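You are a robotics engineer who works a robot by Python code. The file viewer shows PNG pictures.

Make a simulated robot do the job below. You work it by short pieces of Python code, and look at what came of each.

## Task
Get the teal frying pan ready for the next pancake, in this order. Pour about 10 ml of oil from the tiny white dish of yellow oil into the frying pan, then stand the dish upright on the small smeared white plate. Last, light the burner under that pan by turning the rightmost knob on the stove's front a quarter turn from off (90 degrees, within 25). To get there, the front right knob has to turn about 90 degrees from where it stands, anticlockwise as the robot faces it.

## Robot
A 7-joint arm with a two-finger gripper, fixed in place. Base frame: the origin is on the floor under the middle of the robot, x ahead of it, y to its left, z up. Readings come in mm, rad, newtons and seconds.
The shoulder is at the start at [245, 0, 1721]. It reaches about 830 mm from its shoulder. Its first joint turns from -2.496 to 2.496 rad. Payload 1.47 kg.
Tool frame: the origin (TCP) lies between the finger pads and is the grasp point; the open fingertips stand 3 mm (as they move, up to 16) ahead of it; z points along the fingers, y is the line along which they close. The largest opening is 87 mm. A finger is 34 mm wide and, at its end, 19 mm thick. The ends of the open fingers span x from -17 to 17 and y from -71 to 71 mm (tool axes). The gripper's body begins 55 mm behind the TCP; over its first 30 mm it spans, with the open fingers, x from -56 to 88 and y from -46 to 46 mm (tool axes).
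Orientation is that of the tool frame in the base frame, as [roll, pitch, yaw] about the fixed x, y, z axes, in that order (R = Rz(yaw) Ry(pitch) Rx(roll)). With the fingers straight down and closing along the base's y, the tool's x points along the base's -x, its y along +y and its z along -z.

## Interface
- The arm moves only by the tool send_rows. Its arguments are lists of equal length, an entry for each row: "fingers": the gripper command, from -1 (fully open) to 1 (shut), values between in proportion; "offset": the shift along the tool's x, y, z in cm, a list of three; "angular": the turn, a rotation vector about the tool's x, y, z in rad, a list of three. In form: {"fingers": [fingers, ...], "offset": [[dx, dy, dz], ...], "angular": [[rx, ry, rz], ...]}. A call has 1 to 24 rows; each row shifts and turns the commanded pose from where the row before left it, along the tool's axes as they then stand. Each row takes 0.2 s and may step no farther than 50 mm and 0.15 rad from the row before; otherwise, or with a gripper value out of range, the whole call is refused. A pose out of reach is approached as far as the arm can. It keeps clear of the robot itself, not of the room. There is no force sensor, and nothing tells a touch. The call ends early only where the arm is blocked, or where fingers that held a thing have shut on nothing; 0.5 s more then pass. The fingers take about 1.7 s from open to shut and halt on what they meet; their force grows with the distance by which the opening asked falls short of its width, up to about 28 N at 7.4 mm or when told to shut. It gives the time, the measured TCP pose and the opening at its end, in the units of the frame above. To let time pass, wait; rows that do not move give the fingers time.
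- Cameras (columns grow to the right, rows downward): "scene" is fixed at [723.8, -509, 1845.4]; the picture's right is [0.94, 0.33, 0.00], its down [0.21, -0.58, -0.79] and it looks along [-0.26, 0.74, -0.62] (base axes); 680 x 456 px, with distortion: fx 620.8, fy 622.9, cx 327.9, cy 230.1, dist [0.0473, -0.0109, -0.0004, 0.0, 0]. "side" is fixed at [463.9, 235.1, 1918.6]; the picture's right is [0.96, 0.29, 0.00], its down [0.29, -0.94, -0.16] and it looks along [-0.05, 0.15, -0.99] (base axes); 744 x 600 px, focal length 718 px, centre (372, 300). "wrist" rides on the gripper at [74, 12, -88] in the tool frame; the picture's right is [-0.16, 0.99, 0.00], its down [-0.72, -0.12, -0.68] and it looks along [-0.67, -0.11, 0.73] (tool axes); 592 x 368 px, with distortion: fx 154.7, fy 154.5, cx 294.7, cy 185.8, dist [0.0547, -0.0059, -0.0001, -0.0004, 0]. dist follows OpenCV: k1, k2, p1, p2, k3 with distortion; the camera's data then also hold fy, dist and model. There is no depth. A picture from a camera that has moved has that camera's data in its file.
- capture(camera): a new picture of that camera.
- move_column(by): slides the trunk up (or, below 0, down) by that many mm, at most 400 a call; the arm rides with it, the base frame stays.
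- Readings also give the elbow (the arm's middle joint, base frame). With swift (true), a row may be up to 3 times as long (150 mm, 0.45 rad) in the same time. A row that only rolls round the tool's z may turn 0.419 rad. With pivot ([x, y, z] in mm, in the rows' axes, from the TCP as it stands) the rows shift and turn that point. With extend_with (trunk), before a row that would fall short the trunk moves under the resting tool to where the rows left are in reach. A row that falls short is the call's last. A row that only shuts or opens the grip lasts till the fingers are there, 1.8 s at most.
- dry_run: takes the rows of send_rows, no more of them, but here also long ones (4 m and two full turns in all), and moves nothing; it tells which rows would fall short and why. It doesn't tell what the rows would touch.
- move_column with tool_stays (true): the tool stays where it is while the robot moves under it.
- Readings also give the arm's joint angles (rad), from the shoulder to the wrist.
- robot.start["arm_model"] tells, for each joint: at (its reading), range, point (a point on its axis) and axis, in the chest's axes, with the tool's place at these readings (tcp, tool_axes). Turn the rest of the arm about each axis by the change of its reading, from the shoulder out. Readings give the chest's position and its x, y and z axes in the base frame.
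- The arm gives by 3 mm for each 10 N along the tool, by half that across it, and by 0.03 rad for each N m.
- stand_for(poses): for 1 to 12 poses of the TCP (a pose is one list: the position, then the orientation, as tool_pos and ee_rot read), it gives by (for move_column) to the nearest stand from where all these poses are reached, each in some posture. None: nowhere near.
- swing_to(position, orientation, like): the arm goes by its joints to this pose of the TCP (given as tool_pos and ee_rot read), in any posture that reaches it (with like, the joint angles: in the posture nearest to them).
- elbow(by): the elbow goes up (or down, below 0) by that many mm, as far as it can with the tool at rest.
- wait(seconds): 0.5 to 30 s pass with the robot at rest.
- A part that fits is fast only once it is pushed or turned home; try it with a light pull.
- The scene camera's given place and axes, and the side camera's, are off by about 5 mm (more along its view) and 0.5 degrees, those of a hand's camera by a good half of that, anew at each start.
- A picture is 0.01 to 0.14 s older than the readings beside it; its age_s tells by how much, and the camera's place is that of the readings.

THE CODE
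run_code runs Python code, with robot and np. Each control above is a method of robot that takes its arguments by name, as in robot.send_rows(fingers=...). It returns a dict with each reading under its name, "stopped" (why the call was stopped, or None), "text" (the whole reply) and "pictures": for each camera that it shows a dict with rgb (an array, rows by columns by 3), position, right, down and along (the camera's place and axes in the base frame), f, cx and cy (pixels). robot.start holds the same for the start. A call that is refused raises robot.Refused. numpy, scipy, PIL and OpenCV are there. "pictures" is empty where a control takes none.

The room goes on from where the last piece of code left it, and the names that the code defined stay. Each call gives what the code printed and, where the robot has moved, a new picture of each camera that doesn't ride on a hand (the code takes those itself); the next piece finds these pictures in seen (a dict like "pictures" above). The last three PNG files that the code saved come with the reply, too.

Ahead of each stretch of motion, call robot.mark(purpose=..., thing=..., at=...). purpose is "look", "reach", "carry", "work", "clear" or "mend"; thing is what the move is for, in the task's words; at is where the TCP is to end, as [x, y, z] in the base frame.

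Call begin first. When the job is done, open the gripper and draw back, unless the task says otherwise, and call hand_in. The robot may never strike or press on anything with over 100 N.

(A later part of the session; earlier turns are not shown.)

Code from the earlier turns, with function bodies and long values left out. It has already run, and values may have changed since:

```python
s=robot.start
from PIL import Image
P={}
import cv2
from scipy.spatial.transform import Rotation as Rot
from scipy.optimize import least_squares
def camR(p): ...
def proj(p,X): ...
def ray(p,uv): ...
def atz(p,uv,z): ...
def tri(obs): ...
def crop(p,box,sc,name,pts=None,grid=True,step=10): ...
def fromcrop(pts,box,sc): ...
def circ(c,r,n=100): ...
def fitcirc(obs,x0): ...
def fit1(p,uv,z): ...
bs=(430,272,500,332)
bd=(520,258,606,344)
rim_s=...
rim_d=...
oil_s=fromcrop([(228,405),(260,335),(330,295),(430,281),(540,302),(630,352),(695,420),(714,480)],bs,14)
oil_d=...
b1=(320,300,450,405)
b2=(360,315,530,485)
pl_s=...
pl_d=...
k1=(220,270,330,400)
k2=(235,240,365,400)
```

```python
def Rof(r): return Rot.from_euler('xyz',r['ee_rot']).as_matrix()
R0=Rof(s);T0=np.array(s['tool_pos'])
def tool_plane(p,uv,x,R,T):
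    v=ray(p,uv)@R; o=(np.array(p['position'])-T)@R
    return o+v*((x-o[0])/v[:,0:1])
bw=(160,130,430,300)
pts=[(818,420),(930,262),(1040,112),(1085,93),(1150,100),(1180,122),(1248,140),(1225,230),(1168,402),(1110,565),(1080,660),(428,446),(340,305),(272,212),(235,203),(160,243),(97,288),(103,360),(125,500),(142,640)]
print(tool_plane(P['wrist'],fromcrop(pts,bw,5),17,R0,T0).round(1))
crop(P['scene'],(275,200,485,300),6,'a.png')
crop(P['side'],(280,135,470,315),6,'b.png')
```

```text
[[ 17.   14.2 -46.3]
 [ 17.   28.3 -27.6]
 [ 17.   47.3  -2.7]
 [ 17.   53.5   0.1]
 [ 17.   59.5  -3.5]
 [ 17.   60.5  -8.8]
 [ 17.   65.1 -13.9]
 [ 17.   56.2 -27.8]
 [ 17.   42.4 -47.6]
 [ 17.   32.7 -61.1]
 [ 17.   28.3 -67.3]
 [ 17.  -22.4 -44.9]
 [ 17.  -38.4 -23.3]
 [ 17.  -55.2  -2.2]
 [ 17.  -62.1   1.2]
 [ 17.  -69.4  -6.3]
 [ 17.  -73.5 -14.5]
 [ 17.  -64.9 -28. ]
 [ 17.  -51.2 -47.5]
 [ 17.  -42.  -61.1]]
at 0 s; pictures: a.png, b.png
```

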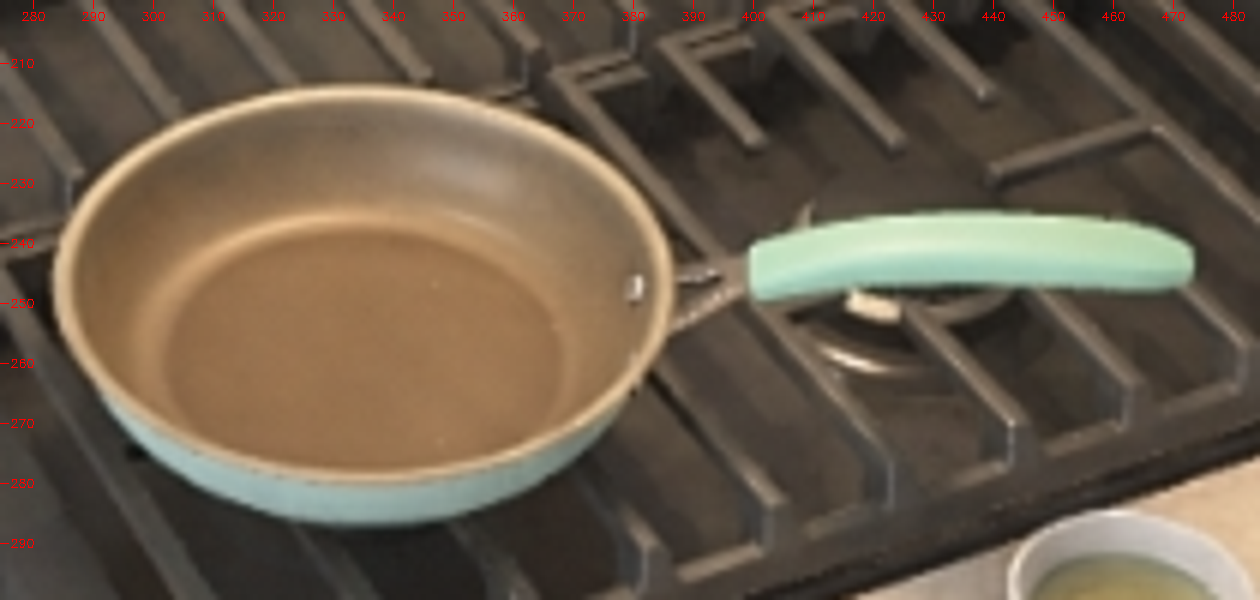

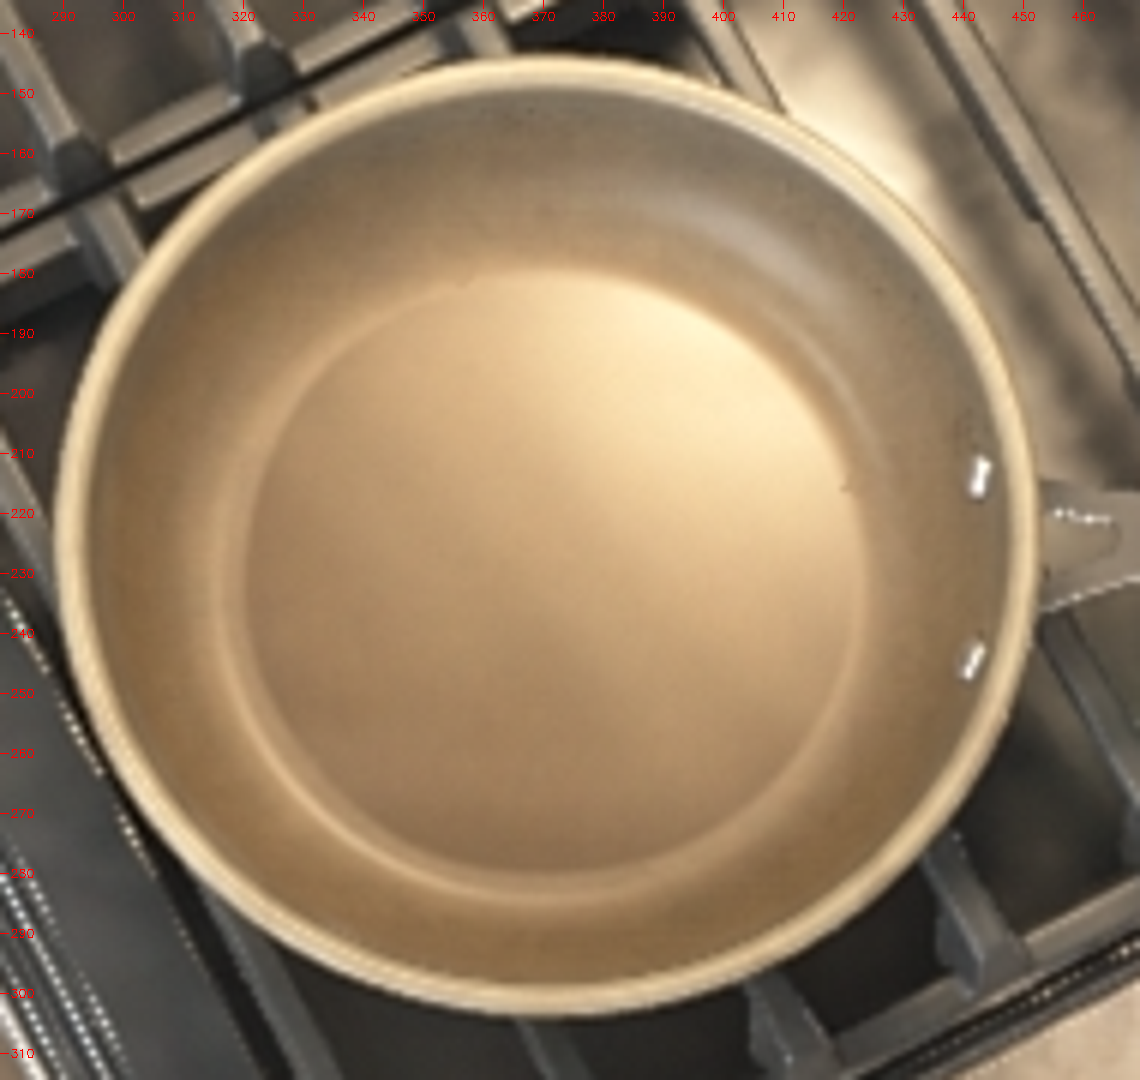

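```python
b1=(275,200,485,300);b2=(280,135,470,315)
pan_s=fromcrop([(53,290),(90,198),(200,118),(360,85),(520,110),(620,175),(675,290),(640,380),(540,458),(380,487),(220,468),(100,390)],b1,6)
pan_d=fromcrop([(53,530),(110,315),(230,170),(400,78),(550,54),(740,95),(900,205),(1000,360),(1039,540),(1000,735),(880,895),(740,982),(550,1016),(350,970),(190,865),(90,710)],b2,6)
print('pan rim',fitcirc([(P['scene'],pan_s),(P['side'],pan_d)],[400,470,980,110]))
pb_s=fromcrop([(163,355),(200,280),(280,237),(370,227),(470,245),(540,300),(562,360),(535,425),(190,420)],b1,6)
pb_d=fromcrop([(245,570),(290,410),(400,305),(550,268),(720,315),(830,440),(862,580),(810,745),(700,840),(550,874),(400,835),(285,725)],b2,6)
print('pan floor',fitcirc([(P['scene'],pb_s),(P['side'],pb_d)],[400,470,950,70]))
for n,a,b in [('handle end',(473.3,243),(591.5,223)),('handle start',(399.5,243.5),(473.5,223.5)),('rivet',(380.3,246.8),(442.8,213.8))]:
    X,e=tri([(P['scene'],a),(P['side'],b)]);print(n,X.round(1),e)
bw_s=np.array([(1130,560),(1220,582),(1285,635),(1301,685),(1270,728),(1180,735),(1100,703),(1055,650)])/2-.25
bw_d=np.array([(1470,612),(1400,619),(1287,770),(1305,845),(1360,915),(1450,956)])/2-.25
print('bowl',fitcirc([(P['scene'],bw_s),(P['side'],bw_d)],[900,400,1000,110]))
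# counter edges -> stove axis
print(atz(P['side'],[(345,366),(468,599),(733,153)],902).round(1))
am=s['arm_model']
AT=np.array(am['at']);PT=np.array(am['point']);AX=np.array(am['axis']);RG=np.array(am['range'])
def fk(q,cz,allp=False):
    R=np.eye(3);t=np.zeros(3);pts=[]
    for i in range(7):
        pts.append(R@PT[i]+t)
        Ri=Rot.from_rotvec(AX[i]*(q[i]-AT[i])).as_matrix()
        t=t+R@(PT[i]-Ri@PT[i]);R=R@Ri
    T=R@np.array(am['tcp'])+t+[0,0,cz]
    Rt=R@np.array(am['tool_axes']).T
    if allp: return T,Rt,np.array(pts)+[0,0,cz]
    return T,Rt
def eul(R): return Rot.from_matrix(R).as_euler('xyz')
def graspR(az,lean):
    # az: azimuth (deg) from the dish centre to the grip; lean: hand leans outward
    a=np.radians(az);l=np.radians(lean)
    o=np.array([np.cos(a),np.sin(a),0]);up=np.array([0,0,1.])
    z=-up*np.cos(l)-o*np.sin(l); y=-o*np.cos(l)+up*np.sin(l)
    return np.c_[np.cross(y,z),y,z]
nin=np.array([0.711,0.703,0]);nin/=np.linalg.norm(nin)
def knobR(turn,nin=nin):
    x=np.array([0,0,1.]);R=np.c_[x,np.cross(nin,x),nin]
    return R@Rot.from_rotvec([0,0,-np.radians(turn)]).as_matrix()
def pose(T,R): return [float(v) for v in list(T)+list(eul(R))]
ps={'grasp':pose([648,432,934],graspR(235,17)),'lift':pose([640,425,1040],graspR(235,17)),'pour':pose([330,445,1050],graspR(205,-10)),'place':pose([520,258,940],graspR(215,17)),
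 'preknob':pose([250,257,825],knobR(0)),'knob':pose([298,304,825],knobR(0)),'knob90':pose([298,304,825],knobR(90))}
for k,v in ps.items(): print(k,np.round(v,2),robot.stand_for(poses=[v])['text'])
print(robot.stand_for(poses=list(ps.values())[:4]))
print(robot.stand_for(poses=list(ps.values())))
```

```text
pan rim (array([389.91, 475.32, 987.5 , 111.12]), np.float64(1.98))
pan floor (array([390.16, 475.7 , 951.31,  72.38]), np.float64(0.79))
handle end [ 669.5  554.2 1008.7] [array([-1.5,  0.3]), array([ 2.5, -0.2])]
handle start [ 521.8  510.4 1001.1] [array([-1. ,  0.1]), array([ 1.6, -0.1])]
rivet [479.1 519.4 973.3] [array([-0.6,  0. ]), array([ 0.9, -0.1])]
bowl (array([ 893.98,  393.8 , 1013.34,  110.47]), np.float64(3.61))
[[408.2 286.7 902. ]
 [659.6  36.2 902. ]
 [864.5 755.1 902. ]]
code6:41: UserWarning: Gimbal lock detected. Setting third angle to zero since it is not possible to uniquely determine all angles.
  'preknob':pose([250,257,825],knobR(0)),'knob':pose([298,304,825],knobR(0)),'knob90':pose([298,304,825],knobR(90))}
grasp [648.   432.   934.     2.84   0.     2.53] by: None
lift [ 640.    425.   1040.      2.84    0.      2.53] by: None
pour [ 330.    445.   1050.     -2.97    0.      2.01] by: -300.0
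place [520.   258.   940.     2.84   0.     2.18] by: -200.0
preknob [250.   257.   825.    -2.36  -1.57   0.  ] by: -500.0
knob [298.   304.   825.    -2.36  -1.57   0.  ] by: -500.0
knob90 [298.   304.   825.     1.57  -0.     2.35] by: -500.0
{'stopped': None, 'text': 'by: None', 'by': None, 'pictures': {}}
{'stopped': None, 'text': 'by: None', 'by': None, 'pictures': {}}
at 0 s; pictures: scene, side
```

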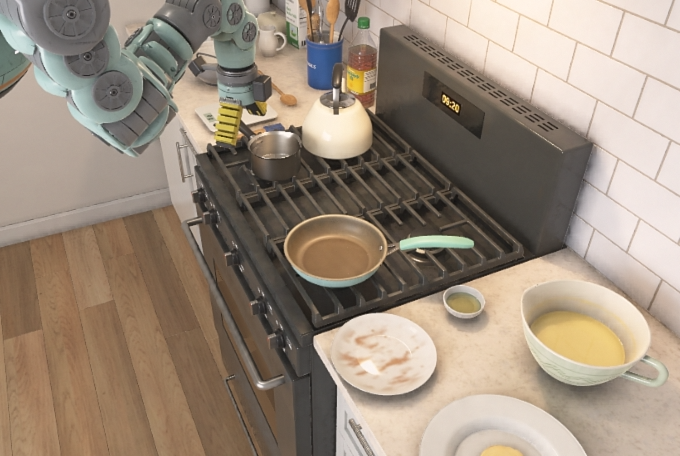

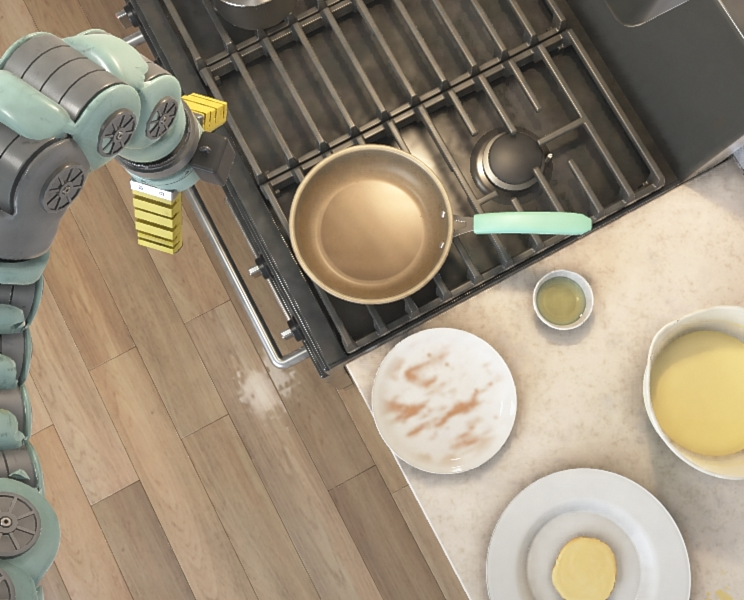

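```python
import warnings; warnings.filterwarnings('ignore')
rng=np.random.default_rng(0)
def ik(T,R,cz,q0,freecz=False,reg=0.5):
    lo=RG[:,0]+1e-4;hi=RG[:,1]-1e-4
    q0=np.clip(q0,lo+1e-4,hi-1e-4)
    mult=np.linalg.norm(AX,axis=1)
    def res(x):
        c=x[7] if freecz else cz
        t,r=fk(x[:7],c)
        return np.r_[t-T,200*Rot.from_matrix(r@R.T).as_rotvec(),reg*(x[:7]-q0)*mult]
    if freecz: r=least_squares(res,np.r_[q0,cz],bounds=(np.r_[lo,624],np.r_[hi,1863]),x_scale=np.r_[np.ones(7),300],max_nfev=60)
    else: r=least_squares(res,q0,bounds=(lo,hi),max_nfev=60)
    return r.x,np.linalg.norm(r.fun[:6])
# wrist reach vs height
Q=rng.uniform(RG[:,0],RG[:,1],(6000,7))
W=np.array([fk(q,0,True)[2][5] for q in Q])
rad=np.hypot(W[:,0]-245,W[:,1])
for z in range(-600,301,50):
    m=(abs(W[:,2]-z)<25)
    if m.any(): i=np.argmax(np.where(m,rad,0)); print(z,rad[m].min().round(),rad[m].max().round(),Q[i,1:4].round(2))
for az in [200,215,227,240,260]:
    print(az,[(l,robot.stand_for(poses=[pose([675+42*np.cos(np.radians(az)),463+42*np.sin(np.radians(az)),934],graspR(az,l))])['by']) for l in [15,20,25,30,35,40,50,60]])
```

```text
-500 16.0 145.0 [-0.01  0.12 -0.05]
-450 11.0 260.0 [ 0.08 -0.11  0.2 ]
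-400 16.0 314.0 [ 0.1  -0.25  0.07]
-350 13.0 363.0 [ 0.15 -0.24  0.26]
-300 22.0 394.0 [ 0.23 -0.15  0.02]
-250 13.0 416.0 [ 0.29 -0.09  0.22]
-200 23.0 424.0 [ 0.39 -0.13  0.1 ]
-150 142.0 437.0 [ 0.36 -0.28  0.21]
-100 160.0 440.0 [ 0.38 -0.1   0.24]
-50 138.0 439.0 [ 0.43 -0.02  0.23]
0 114.0 430.0 [ 0.48 -0.05  0.19]
50 74.0 422.0 [ 0.5  -0.27 -0.02]
100 34.0 394.0 [ 0.59 -0.24 -0.08]
150 65.0 373.0 [ 0.61 -0.28  0.17]
200 105.0 333.0 [ 0.64 -0.18  0.04]
200 [(15, None), (20, None), (25, None), (30, -500.0), (35, -600.0), (40, -500.0), (50, -500.0), (60, -500.0)]
215 [(15, None), (20, None), (25, -500.0), (30, -500.0), (35, -500.0), (40, -500.0), (50, -500.0), (60, -500.0)]
227 [(15, None), (20, None), (25, -500.0), (30, -500.0), (35, -500.0), (40, -500.0), (50, -500.0), (60, -500.0)]
240 [(15, None), (20, None), (25, -500.0), (30, -500.0), (35, -500.0), (40, -500.0), (50, -500.0), (60, -500.0)]
260 [(15, None), (20, None), (25, None), (30, None), (35, -500.0), (40, -600.0), (50, -500.0), (60, -500.0)]
at 0 s; pictures: scene, side
```

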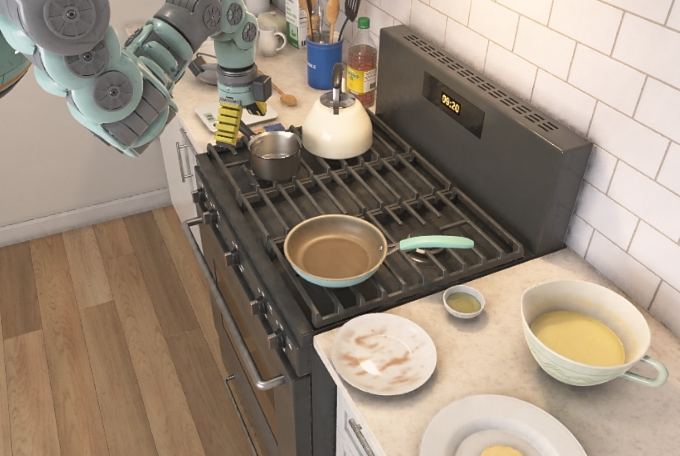

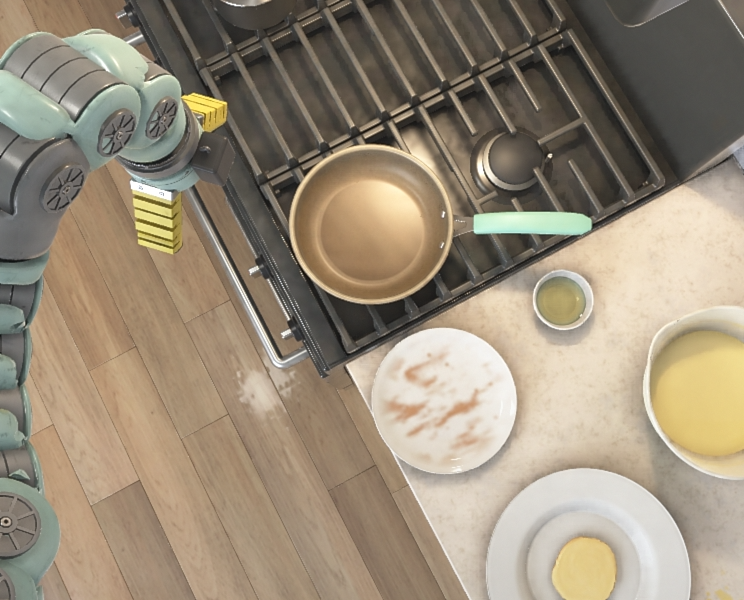

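```python
def rx(a): c,s_=np.cos(a),np.sin(a); return np.array([[1,0,0],[0,c,-s_],[0,s_,c]])
def ry(a): c,s_=np.cos(a),np.sin(a); return np.array([[c,0,s_],[0,1,0],[-s_,0,c]])
def rz(a): c,s_=np.cos(a),np.sin(a); return np.array([[c,-s_,0],[s_,c,0],[0,0,1]])
ROFF=np.eye(3)
def fk(q,cz,allp=False):
    t=np.array([245.,0,cz]);R=rz(-q[0]);pts=[t.copy()];d=np.array([0,0,-47.])
    for Ri,n in [(ry(-q[1]),3),(rx(-q[2]),2),(ry(-q[3]),4),(rz(-q[4]),1),(ry(-q[5]),2)]:
        for k in range(n):
            R=R@Ri;t=t+R@d;pts.append(t)
    R=R@ry(-q[5]);pts.append(t+R@[0,0,-60.]);pts.append(t+R@[0,0,-110.]);t=t+R@[0,0,-182.4];R=R@rz(-q[6])@ROFF
    if allp: return t,R,np.array(pts)
    return t,R
t,R,pts=fk(AT,0,True);print(t,pts.round(1));ROFF=R.T@np.array(am['tool_axes']).T;print(ROFF.round(3));ROFF=ROFF.round()
t,R,pts=fk(AT,1634.9,True)
crop(P['scene'],(0,0,340,228),3,'a.png',[proj(P['scene'],np.r_[pts,[t]])],grid=False)
crop(P['side'],(0,0,372,600),2,'b.png',[proj(P['side'],np.r_[pts,[t]])],grid=False)
for l in [15,18,20,22,25,28,32]:
    o=[]
    for cz in [1300,1250,1225,1200,1175,1150,1100,1050]:
        az=227
        T=np.array([675+42*np.cos(np.radians(az)),463+42*np.sin(np.radians(az)),934])
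        q,e=ik(T,graspR(az,l),cz,np.array([-0.82,0.4,0,0.05,0,-0.3,1.5]),reg=0.05)
        o.append(round(e,1))
    print(l,o)
```

```text
[ 237.1694386   388.37599718 -346.04633858] [[ 245.     0.     0. ]
 [ 249.6    7.8  -46.1]
 [ 258.5   23.1  -89.7]
 [ 271.5   45.3 -129. ]
 [ 259.6   77.  -161.5]
 [ 226.8  107.3 -176.1]
 [ 202.5  147.2 -181.3]
 [ 189.5  192.1 -176.5]
 [ 189.2  236.9 -162.3]
 [ 201.7  276.4 -140.2]
 [ 214.3  316.  -118.1]
 [ 228.2  359.9 -127.3]
 [ 237.2  388.3 -163.6]
 [ 237.2  388.3 -223.6]
 [ 237.2  388.4 -273.6]]
[[-1.  0.  0.]
 [ 0.  1. -0.]
 [-0. -0. -1.]]
15 [np.float64(31.4), np.float64(23.4), np.float64(20.8), np.float64(19.1), np.float64(18.4), np.float64(18.6), np.float64(21.5), np.float64(27.7)]
18 [np.float64(24.7), np.float64(16.3), np.float64(13.6), np.float64(11.9), np.float64(11.0), np.float64(11.1), np.float64(13.9), np.float64(20.1)]
20 [np.float64(20.3), np.float64(11.7), np.float64(8.9), np.float64(7.0), np.float64(6.2), np.float64(6.2), np.float64(8.9), np.float64(15.1)]
22 [np.float64(16.0), np.float64(7.1), np.float64(4.2), np.float64(2.3), np.float64(1.3), np.float64(1.3), np.float64(4.0), np.float64(10.0)]
25 [np.float64(9.6), np.float64(0.3), np.float64(0.0), np.float64(0.0), np.float64(0.0), np.float64(0.0), np.float64(0.0), np.float64(2.5)]
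28 [np.float64(3.4), np.float64(0.0), np.float64(0.0), np.float64(0.0), np.float64(0.0), np.float64(0.0), np.float64(0.0), np.float64(0.0)]
32 [np.float64(0.0), np.float64(0.0), np.float64(0.0), np.float64(0.0), np.float64(0.0), np.float64(0.0), np.float64(0.0), np.float64(0.0)]
at 0 s; pictures: a.png, b.png
```

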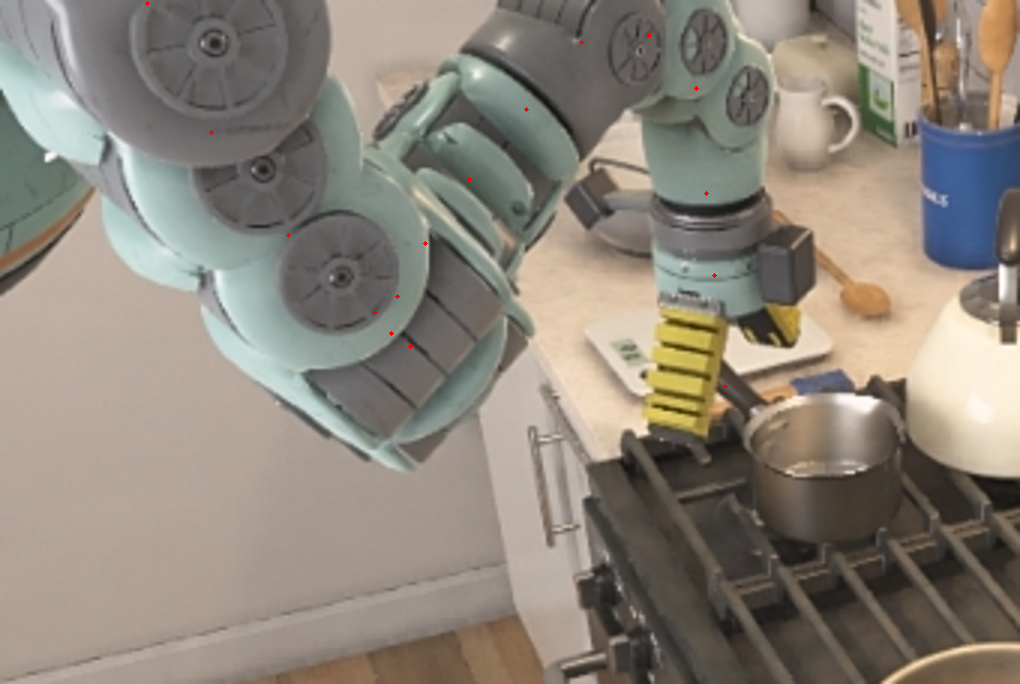

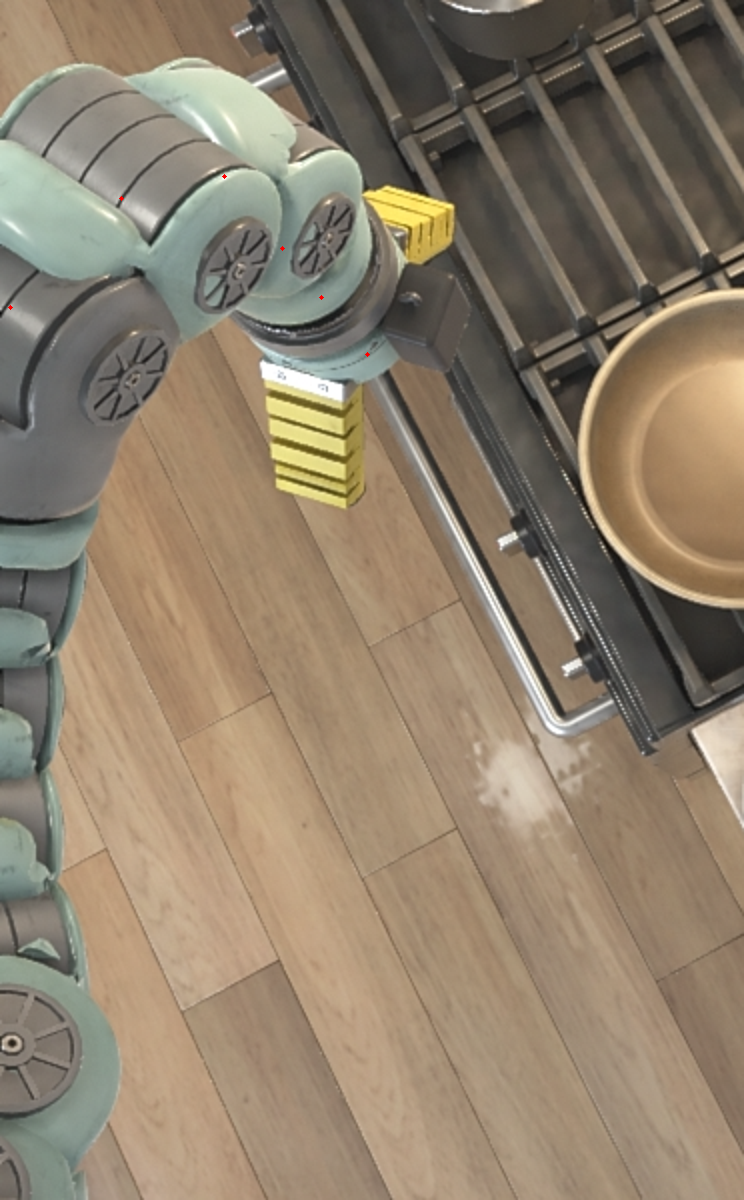

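```python
def smooth(n): 
    t=np.arange(1,n+1)/n; return t*t*(3-2*t)
def rows_from(T,R,poses):
    off=[];ang=[]
    for t,r in poses:
        off.append([float(v) for v in R.T@(np.array(t)-T)/10]);ang.append([float(v) for v in Rot.from_matrix(R.T@r).as_rotvec()]);T,R=np.array(t,float),r
    return off,ang
def interp(T0,R0,T1,R1,ss,ctrl=None):
    rv=Rot.from_matrix(R0.T@R1).as_rotvec();o=[]
    C=[np.array(T0,float)]+[np.array(c,float) for c in (ctrl or [])]+[np.array(T1,float)]
    for u in ss:
        c=list(C)
        while len(c)>1: c=[a*(1-u)+b*u for a,b in zip(c[:-1],c[1:])]
        o.append((c[0],R0@Rot.from_rotvec(rv*u).as_matrix()))
    return o
def track(poses,cz,q,pr=True):
    for t,r in poses:
        q,e=ik(np.array(t),r,cz,q,reg=1.0)
        pts=fk(q,cz,True)[2]
        if pr: print(np.round(t),round(e,1),q.round(2),'elbow',pts[8].round(),'low',pts[:12,2].min().round())
    return q
Rg=graspR(227,25);Tg=np.array([675+41.5*np.cos(np.radians(227)),463+41.5*np.sin(np.radians(227)),935])
Tpre=Tg-70*Rg[:,2]
print(Tg,Tpre)
path=interp(T0,R0,Tpre+[0,0,400],Rg,smooth(14))
off,ang=rows_from(T0,R0,path)
print(robot.dry_run(fingers=[0.]*14,offset=off,angular=ang)['text'])
q=track(path[1::2],1634.9,AT)
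for cz in [1235,1190]:
    print(cz)
    q1=track(interp(Tpre,Rg,Tg,Rg,[0,.5,1]),cz,q)
    Rp=graspR(215,25)
    q1=track(interp(Tg,Rg,[335,435,1050],Rp,np.linspace(.1,1,6),ctrl=[[620,400,1080],[520,380,1060]]),cz,q1)
    q1=track(interp([335,435,1050],Rp,[340,440,1050],graspR(215,-3),[.5,1]),cz,q1)
    q1=track(interp([335,435,1050],Rp,[520,258,940],Rp,np.linspace(0,1,6),ctrl=[[500,258,1060]]),cz,q1)
```

```text
[646.69706806 432.64882138 935.        ] [626.52132076 411.01298128 998.44154509]
every row is in reach
[ 260.  391. 1296.] 0.0 [-0.98  0.19 -0.62  0.34 -1.12 -0.68  1.24] elbow [ 200.  238. 1478.] low 1457.0
[ 315.  394. 1311.] 0.0 [-0.89  0.2  -0.61  0.36 -1.15 -0.68  1.18] elbow [ 227.  243. 1484.] low 1459.0
[ 391.  398. 1333.] 0.0 [-0.74  0.22 -0.59  0.36 -1.07 -0.67  1.18] elbow [ 275.  248. 1491.] low 1463.0
[ 474.  403. 1356.] 0.0 [-0.56  0.27 -0.53  0.34 -0.85 -0.66  1.29] elbow [ 340.  246. 1499.] low 1470.0
[ 550.  407. 1377.] 0.0 [-0.45  0.33 -0.44  0.29 -0.55 -0.63  1.46] elbow [ 407.  237. 1512.] low 1485.0
[ 605.  410. 1392.] 0.0 [-0.44  0.39 -0.33  0.23 -0.31 -0.59  1.59] elbow [ 452.  229. 1531.] low 1506.0
[ 627.  411. 1398.] 0.0 [-0.45  0.42 -0.28  0.21 -0.22 -0.56  1.63] elbow [ 468.  226. 1540.] low 1517.0
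1235
[627. 411. 998.] 0.0 [-0.45  0.42 -0.28  0.21 -0.22 -0.56  1.63] elbow [ 468.  226. 1140.] low 1118.0
[637. 422. 967.] 0.0 [-0.54  0.43 -0.2   0.15 -0.14 -0.5   1.64] elbow [ 475.  232. 1134.] low 1122.0
[647. 433. 935.] 0.1 [-0.74  0.48 -0.06  0.04 -0.03 -0.39  1.61] elbow [ 480.  246. 1143.] low 1132.0
[636. 423. 974.] 0.0 [-0.56  0.44 -0.19  0.15 -0.14 -0.5   1.67] elbow [ 474.  235. 1139.] low 1125.0
[ 607.  410. 1022.] 0.0 [-0.47  0.41 -0.32  0.25 -0.33 -0.61  1.69] elbow [ 450.  234. 1146.] low 1115.0
[ 562.  402. 1047.] 0.0 [-0.49  0.38 -0.44  0.32 -0.62 -0.68  1.66] elbow [ 405.  244. 1149.] low 1106.0
[ 502.  402. 1057.] 2.0 [-0.5   0.34 -0.63  0.34 -1.05 -0.68  1.67] elbow [ 340.  248. 1155.] low 1101.0
[ 427.  412. 1055.] 5.0 [-0.82  0.31 -0.63  0.39 -1.33 -0.68  1.71] elbow [ 262.  259. 1150.] low 1093.0
[ 335.  435. 1050.] 7.8 [-1.05  0.31 -0.63  0.37 -1.41 -0.68  1.99] elbow [ 199.  257. 1146.] low 1092.0
[ 338.  438. 1050.] 48.0 [-0.98  0.3  -0.63  0.37 -1.28 -0.68  1.99] elbow [ 218.  258. 1139.] low 1089.0
[ 340.  440. 1050.] 0.0 [-0.59  0.59 -0.48  0.08  0.23 -0.68  2.61] elbow [ 360.  287. 1240.] low 1178.0
[ 335.  435. 1050.] 37.5 [-0.61  0.54 -0.63  0.12 -0.34 -0.68  2.68] elbow [ 299.  283. 1216.] low 1173.0
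[ 395.  371. 1049.] 74.5 [-0.36  0.61 -0.63  0.09 -0.02 -0.68  2.58] elbow [ 364.  261. 1242.] low 1180.0
[ 444.  322. 1037.] 96.2 [-0.15  0.6  -0.63  0.1   0.05 -0.68  2.4 ] elbow [ 416.  231. 1238.] low 1179.0
[ 481.  286. 1015.] 106.5 [-0.    0.54 -0.63  0.12 -0.08 -0.68  2.2 ] elbow [ 451.  203. 1209.] low 1172.0
[506. 265. 983.] 0.0 [-0.91  0.2  -0.48  0.6  -1.37 -0.68  1.  ] elbow [ 293.  221. 1095.] low 1047.0
[520. 258. 940.] 0.0 [-0.8   0.15 -0.49  0.58 -1.2  -0.64  1.04] elbow [ 300.  204. 1064.] low 1031.0
1190
[627. 411. 998.] 0.0 [-0.45  0.46 -0.28  0.2  -0.17 -0.6   1.65] elbow [ 474.  227. 1128.] low 1095.0
[637. 422. 967.] 0.0 [-0.53  0.46 -0.21  0.16 -0.12 -0.54  1.65] elbow [ 478.  233. 1118.] low 1096.0
[647. 433. 935.] 0.0 [-0.66  0.49 -0.11  0.09 -0.05 -0.46  1.63] elbow [ 482.  243. 1117.] low 1106.0
[636. 423. 974.] 0.0 [-0.54  0.47 -0.21  0.16 -0.12 -0.54  1.68] elbow [ 478.  236. 1124.] low 1100.0
[ 607.  410. 1022.] 0.0 [-0.42  0.46 -0.34  0.23 -0.26 -0.64  1.74] elbow [ 459.  232. 1138.] low 1095.0
[ 562.  402. 1047.] 0.0 [-0.25  0.46 -0.55  0.25 -0.46 -0.68  1.84] elbow [ 427.  225. 1151.] low 1097.0
[ 502.  402. 1057.] 18.0 [-0.15  0.54 -0.63  0.19 -0.24 -0.68  2.16] elbow [ 415.  224. 1185.] low 1127.0
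[ 427.  412. 1055.] 33.1 [-0.28  0.62 -0.63  0.14 -0.02 -0.68  2.47] elbow [ 379.  247. 1213.] low 1136.0
[ 335.  435. 1050.] 30.1 [-0.53  0.65 -0.63  0.11 -0.01 -0.68  2.75] elbow [ 311.  274. 1218.] low 1139.0
[ 338.  438. 1050.] 1.8 [-0.41  0.65 -0.63  0.11  0.21 -0.68  2.73] elbow [ 342.  263. 1220.] low 1139.0
[ 340.  440. 1050.] 8.4 [-0.6   0.65 -0.45  0.06  0.38 -0.68  2.61] elbow [ 362.  284. 1230.] low 1139.0
[ 335.  435. 1050.] 30.1 [-0.53  0.65 -0.63  0.11 -0.01 -0.68  2.75] elbow [ 311.  274. 1218.] low 1139.0
[ 395.  371. 1049.] 68.3 [-0.29  0.65 -0.63  0.11  0.12 -0.68  2.57] elbow [ 375.  249. 1219.] low 1139.0
[ 444.  322. 1037.] 88.9 [-0.07  0.65 -0.63  0.11  0.23 -0.68  2.4 ] elbow [ 426.  215. 1219.] low 1139.0
[ 481.  286. 1015.] 99.1 [ 0.08  0.65 -0.63  0.1   0.28 -0.68  2.27] elbow [ 457.  187. 1217.] low 1139.0
[506. 265. 983.] 105.1 [ 0.14  0.56 -0.63  0.12  0.04 -0.68  2.11] elbow [ 475.  172. 1177.] low 1130.0
[520. 258. 940.] 0.0 [-0.83  0.2  -0.5   0.59 -1.36 -0.68  0.97] elbow [ 306.  219. 1053.] low 1005.0
at 0 s; pictures: scene, side
```

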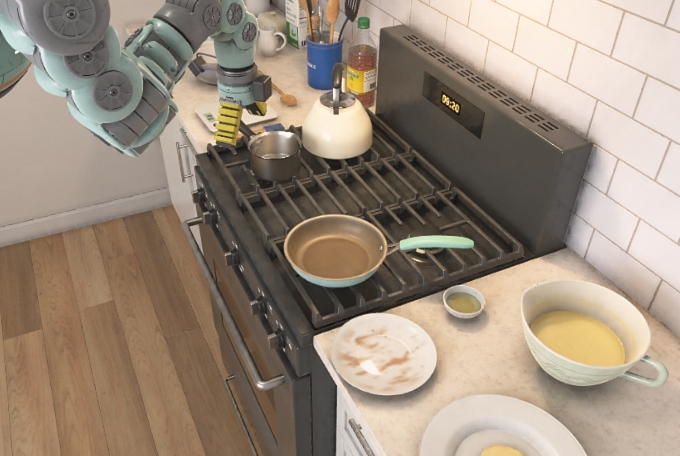

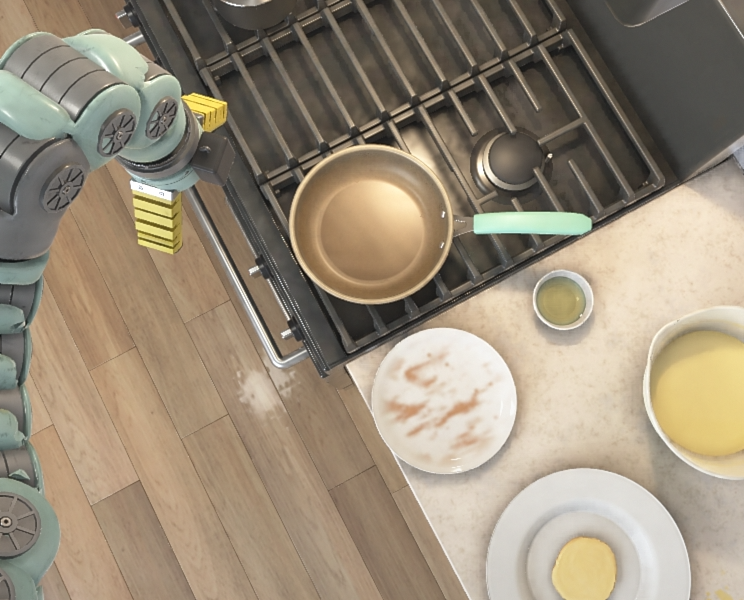

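```python
qg=np.array([-0.74,0.48,-0.06,0.04,-0.03,-0.39,1.61])
for cz in [1330,1370]:
  for azp in [215,235]:
    print(cz,azp)
    Rp=graspR(azp,25);o=np.array([np.cos(np.radians(azp)),np.sin(np.radians(azp)),0])
    Tp=np.array([390,475,1045])+o*95
    q1=track(interp(Tg+[-8,-8,130],Rg,Tp,Rp,np.linspace(0,1,5)),cz,qg)
    q1=track(interp(Tp,Rp,Tp-o*10,graspR(azp,-3),[.33,.66,1]),cz,q1)
    q1=track(interp(Tp,Rp,Tp-o*10,graspR(azp,-3),[.66,.33,0]),cz,q1,False)
    q1=track(interp(Tp,Rp,[520,258,940],Rp,np.linspace(0.2,1,5),ctrl=[[500,258,1060]]),cz,q1)
```

```text
1330 215
[ 639.  425. 1065.] 0.0 [-0.54  0.45 -0.2   0.13 -0.13 -0.49  1.65] elbow [ 477.  234. 1236.] low 1224.0
[ 557.  424. 1060.] 0.0 [-0.6   0.32 -0.34  0.3  -0.52 -0.6   1.68] elbow [ 398.  246. 1190.] low 1168.0
[ 475.  423. 1055.] 0.0 [-0.84  0.26 -0.39  0.39 -0.84 -0.63  1.69] elbow [ 313.  256. 1173.] low 1146.0
[ 394.  422. 1050.] 0.0 [-1.11  0.23 -0.42  0.43 -1.07 -0.64  1.8 ] elbow [ 238.  252. 1166.] low 1138.0
[ 312.  421. 1045.] 0.0 [-1.34  0.22 -0.43  0.43 -1.22 -0.65  2.02] elbow [ 175.  239. 1164.] low 1137.0
[ 315.  422. 1045.] 0.0 [-1.12  0.25 -0.52  0.38 -1.15 -0.68  2.06] elbow [ 205.  255. 1186.] low 1156.0
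[ 318.  424. 1045.] 9.6 [-0.77  0.27 -0.63  0.28 -0.99 -0.68  2.22] elbow [ 251.  261. 1204.] low 1176.0
[ 320.  426. 1045.] 0.0 [-0.53  0.39 -0.6   0.15 -0.36 -0.68  2.51] elbow [ 325.  273. 1236.] low 1214.0
[ 381.  362. 1046.] 0.0 [-1.17  0.16 -0.63  0.5  -1.54 -0.57  1.62] elbow [ 187.  217. 1184.] low 1151.0
[ 436.  317. 1035.] 0.0 [-1.08  0.14 -0.63  0.56 -1.5  -0.56  1.32] elbow [ 217.  211. 1181.] low 1147.0
[ 477.  284. 1014.] 0.0 [-0.91  0.12 -0.62  0.57 -1.38 -0.55  1.15] elbow [ 249.  204. 1167.] low 1140.0
[505. 265. 983.] 0.0 [-0.73  0.08 -0.61  0.55 -1.21 -0.53  1.09] elbow [ 274.  193. 1145.] low 1130.0
[520. 258. 940.] 0.0 [-0.56  0.04 -0.57  0.51 -1.03 -0.49  1.11] elbow [ 288.  180. 1116.] low 1111.0
1330 235
[ 639.  425. 1065.] 0.0 [-0.54  0.45 -0.2   0.13 -0.13 -0.49  1.65] elbow [ 477.  234. 1236.] low 1224.0
[ 563.  418. 1060.] 0.0 [-0.56  0.32 -0.34  0.31 -0.48 -0.6   1.56] elbow [ 405.  239. 1188.] low 1166.0
[ 487.  411. 1055.] 0.0 [-0.79  0.24 -0.39  0.41 -0.76 -0.64  1.44] elbow [ 326.  246. 1169.] low 1141.0
[ 411.  404. 1050.] 0.0 [-1.07  0.2  -0.41  0.48 -0.97 -0.65  1.4 ] elbow [ 253.  240. 1161.] low 1130.0
[ 336.  397. 1045.] 0.0 [-1.35  0.18 -0.42  0.52 -1.13 -0.65  1.45] elbow [ 188.  222. 1156.] low 1125.0
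[ 337.  400. 1045.] 0.0 [-1.14  0.21 -0.52  0.45 -1.19 -0.68  1.48] elbow [ 209.  241. 1181.] low 1147.0
[ 339.  403. 1045.] 12.2 [-0.86  0.22 -0.63  0.36 -1.19 -0.68  1.6 ] elbow [ 236.  248. 1196.] low 1164.0
[ 341.  405. 1045.] 7.6 [-0.42  0.41 -0.63  0.14 -0.33 -0.68  2.14] elbow [ 343.  264. 1241.] low 1220.0
[ 396.  347. 1046.] 0.0 [-1.16  0.16 -0.63  0.57 -1.42 -0.58  1.06] elbow [ 203.  211. 1188.] low 1150.0
[ 444.  308. 1035.] 0.0 [-1.01  0.14 -0.63  0.6  -1.37 -0.59  0.82] elbow [ 239.  208. 1184.] low 1148.0
[ 481.  280. 1014.] 0.0 [-0.82  0.12 -0.63  0.59 -1.24 -0.59  0.69] elbow [ 272.  200. 1170.] low 1142.0
[506. 264. 983.] 0.0 [-0.62  0.08 -0.61  0.56 -1.08 -0.57  0.64] elbow [ 295.  187. 1147.] low 1131.0
[520. 258. 940.] 0.0 [-0.44  0.04 -0.58  0.51 -0.89 -0.54  0.66] elbow [ 308.  174. 1118.] low 1113.0
1370 215
[ 639.  425. 1065.] 0.0 [-0.61  0.43 -0.15  0.12 -0.11 -0.44  1.63] elbow [ 474.  235. 1253.] low 1250.0
[ 557.  424. 1060.] 0.0 [-0.68  0.3  -0.26  0.3  -0.43 -0.56  1.69] elbow [ 396.  242. 1202.] low 1190.0
[ 475.  423. 1055.] 0.0 [-0.9   0.23 -0.31  0.38 -0.7  -0.6   1.74] elbow [ 316.  247. 1183.] low 1167.0
[ 394.  422. 1050.] 0.0 [-1.15  0.2  -0.34  0.42 -0.9  -0.62  1.88] elbow [ 244.  242. 1175.] low 1158.0
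[ 312.  421. 1045.] 0.0 [-1.38  0.19 -0.36  0.43 -1.05 -0.63  2.1 ] elbow [ 184.  231. 1173.] low 1157.0
[ 315.  422. 1045.] 0.0 [-1.25  0.22 -0.37  0.4  -0.93 -0.67  2.1 ] elbow [ 211.  251. 1189.] low 1170.0
[ 318.  424. 1045.] 0.0 [-0.93  0.26 -0.51  0.31 -0.88 -0.68  2.18] elbow [ 246.  263. 1215.] low 1195.0
[ 320.  426. 1045.] 0.0 [-0.69  0.33 -0.52  0.21 -0.52 -0.68  2.37] elbow [ 303.  275. 1237.] low 1221.0
[ 381.  362. 1046.] 0.0 [-1.11  0.12 -0.63  0.48 -1.46 -0.53  1.68] elbow [ 188.  207. 1201.] low 1180.0
[ 436.  317. 1035.] 0.0 [-1.01  0.1  -0.63  0.54 -1.38 -0.52  1.38] elbow [ 217.  200. 1195.] low 1176.0
[ 477.  284. 1014.] 0.0 [-0.83  0.07 -0.62  0.54 -1.24 -0.51  1.21] elbow [ 249.  193. 1181.] low 1169.0
[505. 265. 983.] 0.0 [-0.63  0.04 -0.58  0.52 -1.08 -0.49  1.14] elbow [ 274.  182. 1159.] low 1154.0
[520. 258. 940.] 0.0 [-0.45  0.02 -0.52  0.46 -0.91 -0.45  1.16] elbow [ 289.  169. 1131.] low 1131.0
1370 235
[ 639.  425. 1065.] 0.0 [-0.61  0.43 -0.15  0.12 -0.11 -0.44  1.63] elbow [ 474.  235. 1253.] low 1250.0
[ 563.  418. 1060.] 0.0 [-0.64  0.3  -0.26  0.3  -0.39 -0.57  1.57] elbow [ 403.  234. 1201.] low 1188.0
[ 487.  411. 1055.] 0.0 [-0.84  0.22 -0.31  0.41 -0.6  -0.61  1.5 ] elbow [ 329.  235. 1178.] low 1162.0
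[ 411.  404. 1050.] 0.0 [-1.1   0.17 -0.33  0.48 -0.77 -0.63  1.49] elbow [ 261.  227. 1167.] low 1149.0
[ 336.  397. 1045.] 0.0 [-1.36  0.14 -0.34  0.51 -0.92 -0.64  1.55] elbow [ 200.  208. 1161.] low 1142.0
[ 337.  400. 1045.] 0.0 [-1.22  0.18 -0.38  0.46 -0.92 -0.68  1.57] elbow [ 220.  233. 1181.] low 1159.0
[ 339.  403. 1045.] 0.0 [-0.89  0.22 -0.55  0.36 -1.02 -0.68  1.64] elbow [ 245.  250. 1212.] low 1189.0
[ 341.  405. 1045.] 0.0 [-0.51  0.3  -0.62  0.2  -0.69 -0.68  1.95] elbow [ 310.  258. 1239.] low 1221.0
[ 396.  347. 1046.] 0.0 [-1.1   0.11 -0.63  0.55 -1.3  -0.54  1.1 ] elbow [ 204.  200. 1202.] low 1179.0
[ 444.  308. 1035.] 0.0 [-0.94  0.09 -0.63  0.58 -1.22 -0.55  0.86] elbow [ 238.  196. 1197.] low 1176.0
[ 481.  280. 1014.] 0.0 [-0.74  0.07 -0.61  0.56 -1.09 -0.55  0.73] elbow [ 270.  188. 1182.] low 1169.0
[506. 264. 983.] 0.0 [-0.53  0.04 -0.58  0.53 -0.92 -0.53  0.68] elbow [ 294.  176. 1160.] low 1154.0
[520. 258. 940.] 0.0 [-0.34  0.01 -0.53  0.47 -0.75 -0.49  0.7 ] elbow [ 308.  162. 1132.] low 1132.0
at 0 s; pictures: none, as the robot has not moved
```

```python
cur={'T':T0.copy(),'R':R0.copy()}
LOG=[]
def show(r):
    print(r['stopped'],'|',r['text'].replace('\n',' | '))
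def go(poses,fing,dry=True,**kw):
    global last
    n=len(poses)
    fing=[float(fing)]*n if np.isscalar(fing) else [float(f) for f in fing]
    off,ang=rows_from(cur['T'],cur['R'],poses)
    if dry:
        t=robot.dry_run(fingers=fing,offset=off,angular=ang)['text']
        if not t.startswith('every row'): print('DRY:',t); raise RuntimeError('not in reach')
    r=robot.send_rows(fingers=fing,offset=off,angular=ang,**kw)
    cur['T'],cur['R']=np.array(poses[-1][0],float),poses[-1][1]
    last=r;show(r)
    print('err',(np.array(r['tool_pos'])-cur['T']).round(1),np.degrees(Rot.from_matrix(Rof(r)@cur['R'].T).as_rotvec()).round(2))
    return r
def column(by,stay=False):
    global last
    r=robot.move_column(by=by,tool_stays=True) if stay else robot.move_column(by=by)
    if not stay: cur['T']=cur['T']+[0,0,by]
    last=r;show(r)
    print('err',(np.array(r['tool_pos'])-cur['T']).round(1),np.degrees(Rot.from_matrix(Rof(r)@cur['R'].T).as_rotvec()).round(2))
    return r
def snap():
    S={}
    for c in ['scene','side','wrist']:
        S[c]=robot.capture(camera=c)['pictures'][c]
    S['r']={k:v for k,v in last.items() if k!='pictures'}
    LOG.append(S);return S
Tpre=Tg-62*Rg[:,2]
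robot.mark(purpose='reach',thing='tiny white dish of yellow oil',at=[float(v) for v in Tg])
n=14
r=go(interp(T0,R0,[Tpre[0],Tpre[1],1270],Rg,smooth(n)),-1+1.4*np.minimum(1,np.arange(1,n+1)/10))
if r['stopped'] is None:
    column(float(Tpre[2]-1270))
P1=snap()
crop(P1['wrist'],(150,70,450,270),4,'a.png',step=20)
```

```text
None | time_s: 3.5 | tool_pos: [627.7, 414.0, 1270.2] | ee_rot: [2.705, 0.0, 2.394] | width: 27.8 | joint angles: [-0.433, 0.41, -0.26, 0.063, -0.222, -0.363, 1.7] | elbow: [474.2, 220.2, 1490.9] | joints allow a turn about the tool's z of: [1.396, -4.712] | trunk travel left (down, up): [-1011.0, 229.0] | chest position: [0.0, 0.1, 1634.9] | chest axes: [[1.0, 0.0, 0.0], [0.0, 1.0, 0.0], [0.0, 0.0, 1.0]]
err [-1.1  0.5  0.2] [ 0.01 -0.01  0.17]
None | time_s: 8.1 | tool_pos: [628.6, 414.1, 993.1] | ee_rot: [2.706, -0.001, 2.396] | width: 27.8 | joint angles: [-0.436, 0.41, -0.258, 0.063, -0.222, -0.363, 1.7] | elbow: [470.3, 223.4, 1214.5] | trunk travel left (down, up): [-732.0, 508.0] | chest position: [-0.6, 0.6, 1357.1] | chest axes: [[1.0, 0.0, 0.0], [0.0, 1.0, 0.0], [0.0, 0.0, 1.0]]
err [-0.2  0.6  1.9] [0.01 0.07 0.28]
at 8 s; pictures: scene, side, a.png
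```

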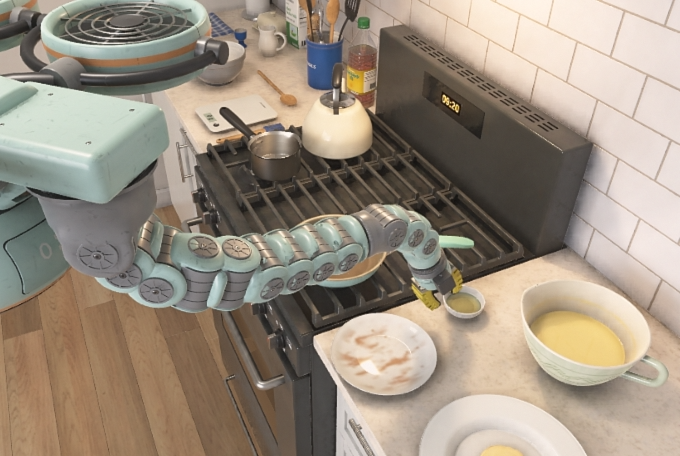

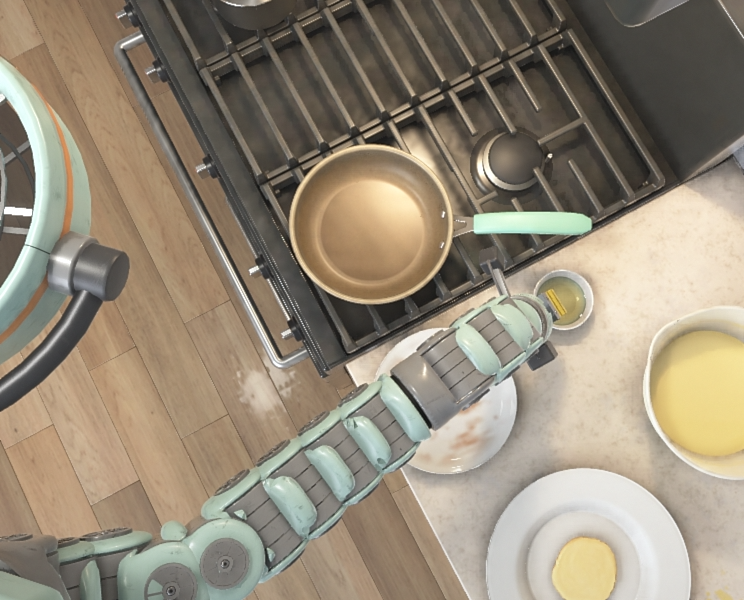

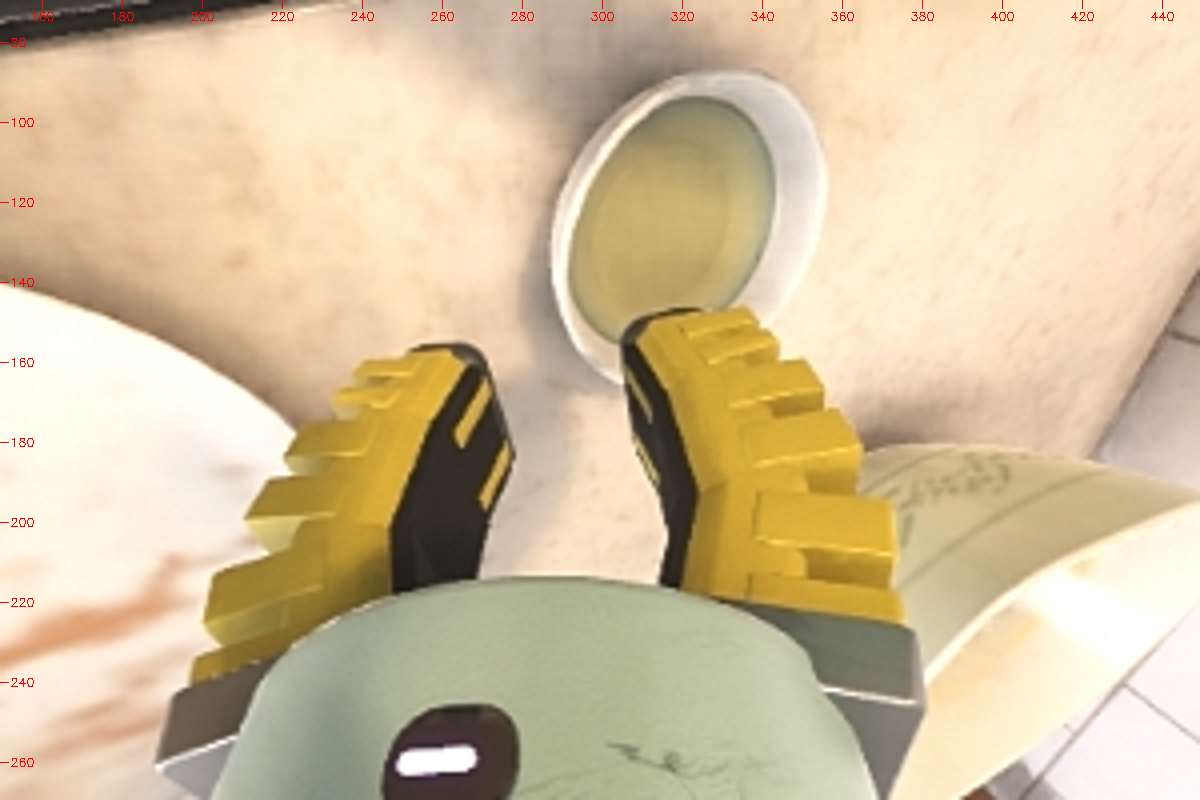

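```python
crop(P1['wrist'],(275,75,370,180),10,'a.png')
crop(P1['wrist'],(215,135,375,230),8,'b.png')
crop(P1['scene'],(400,245,495,330),12,'c.png')
```

```text
at 8 s; pictures: a.png, b.png, c.png
```

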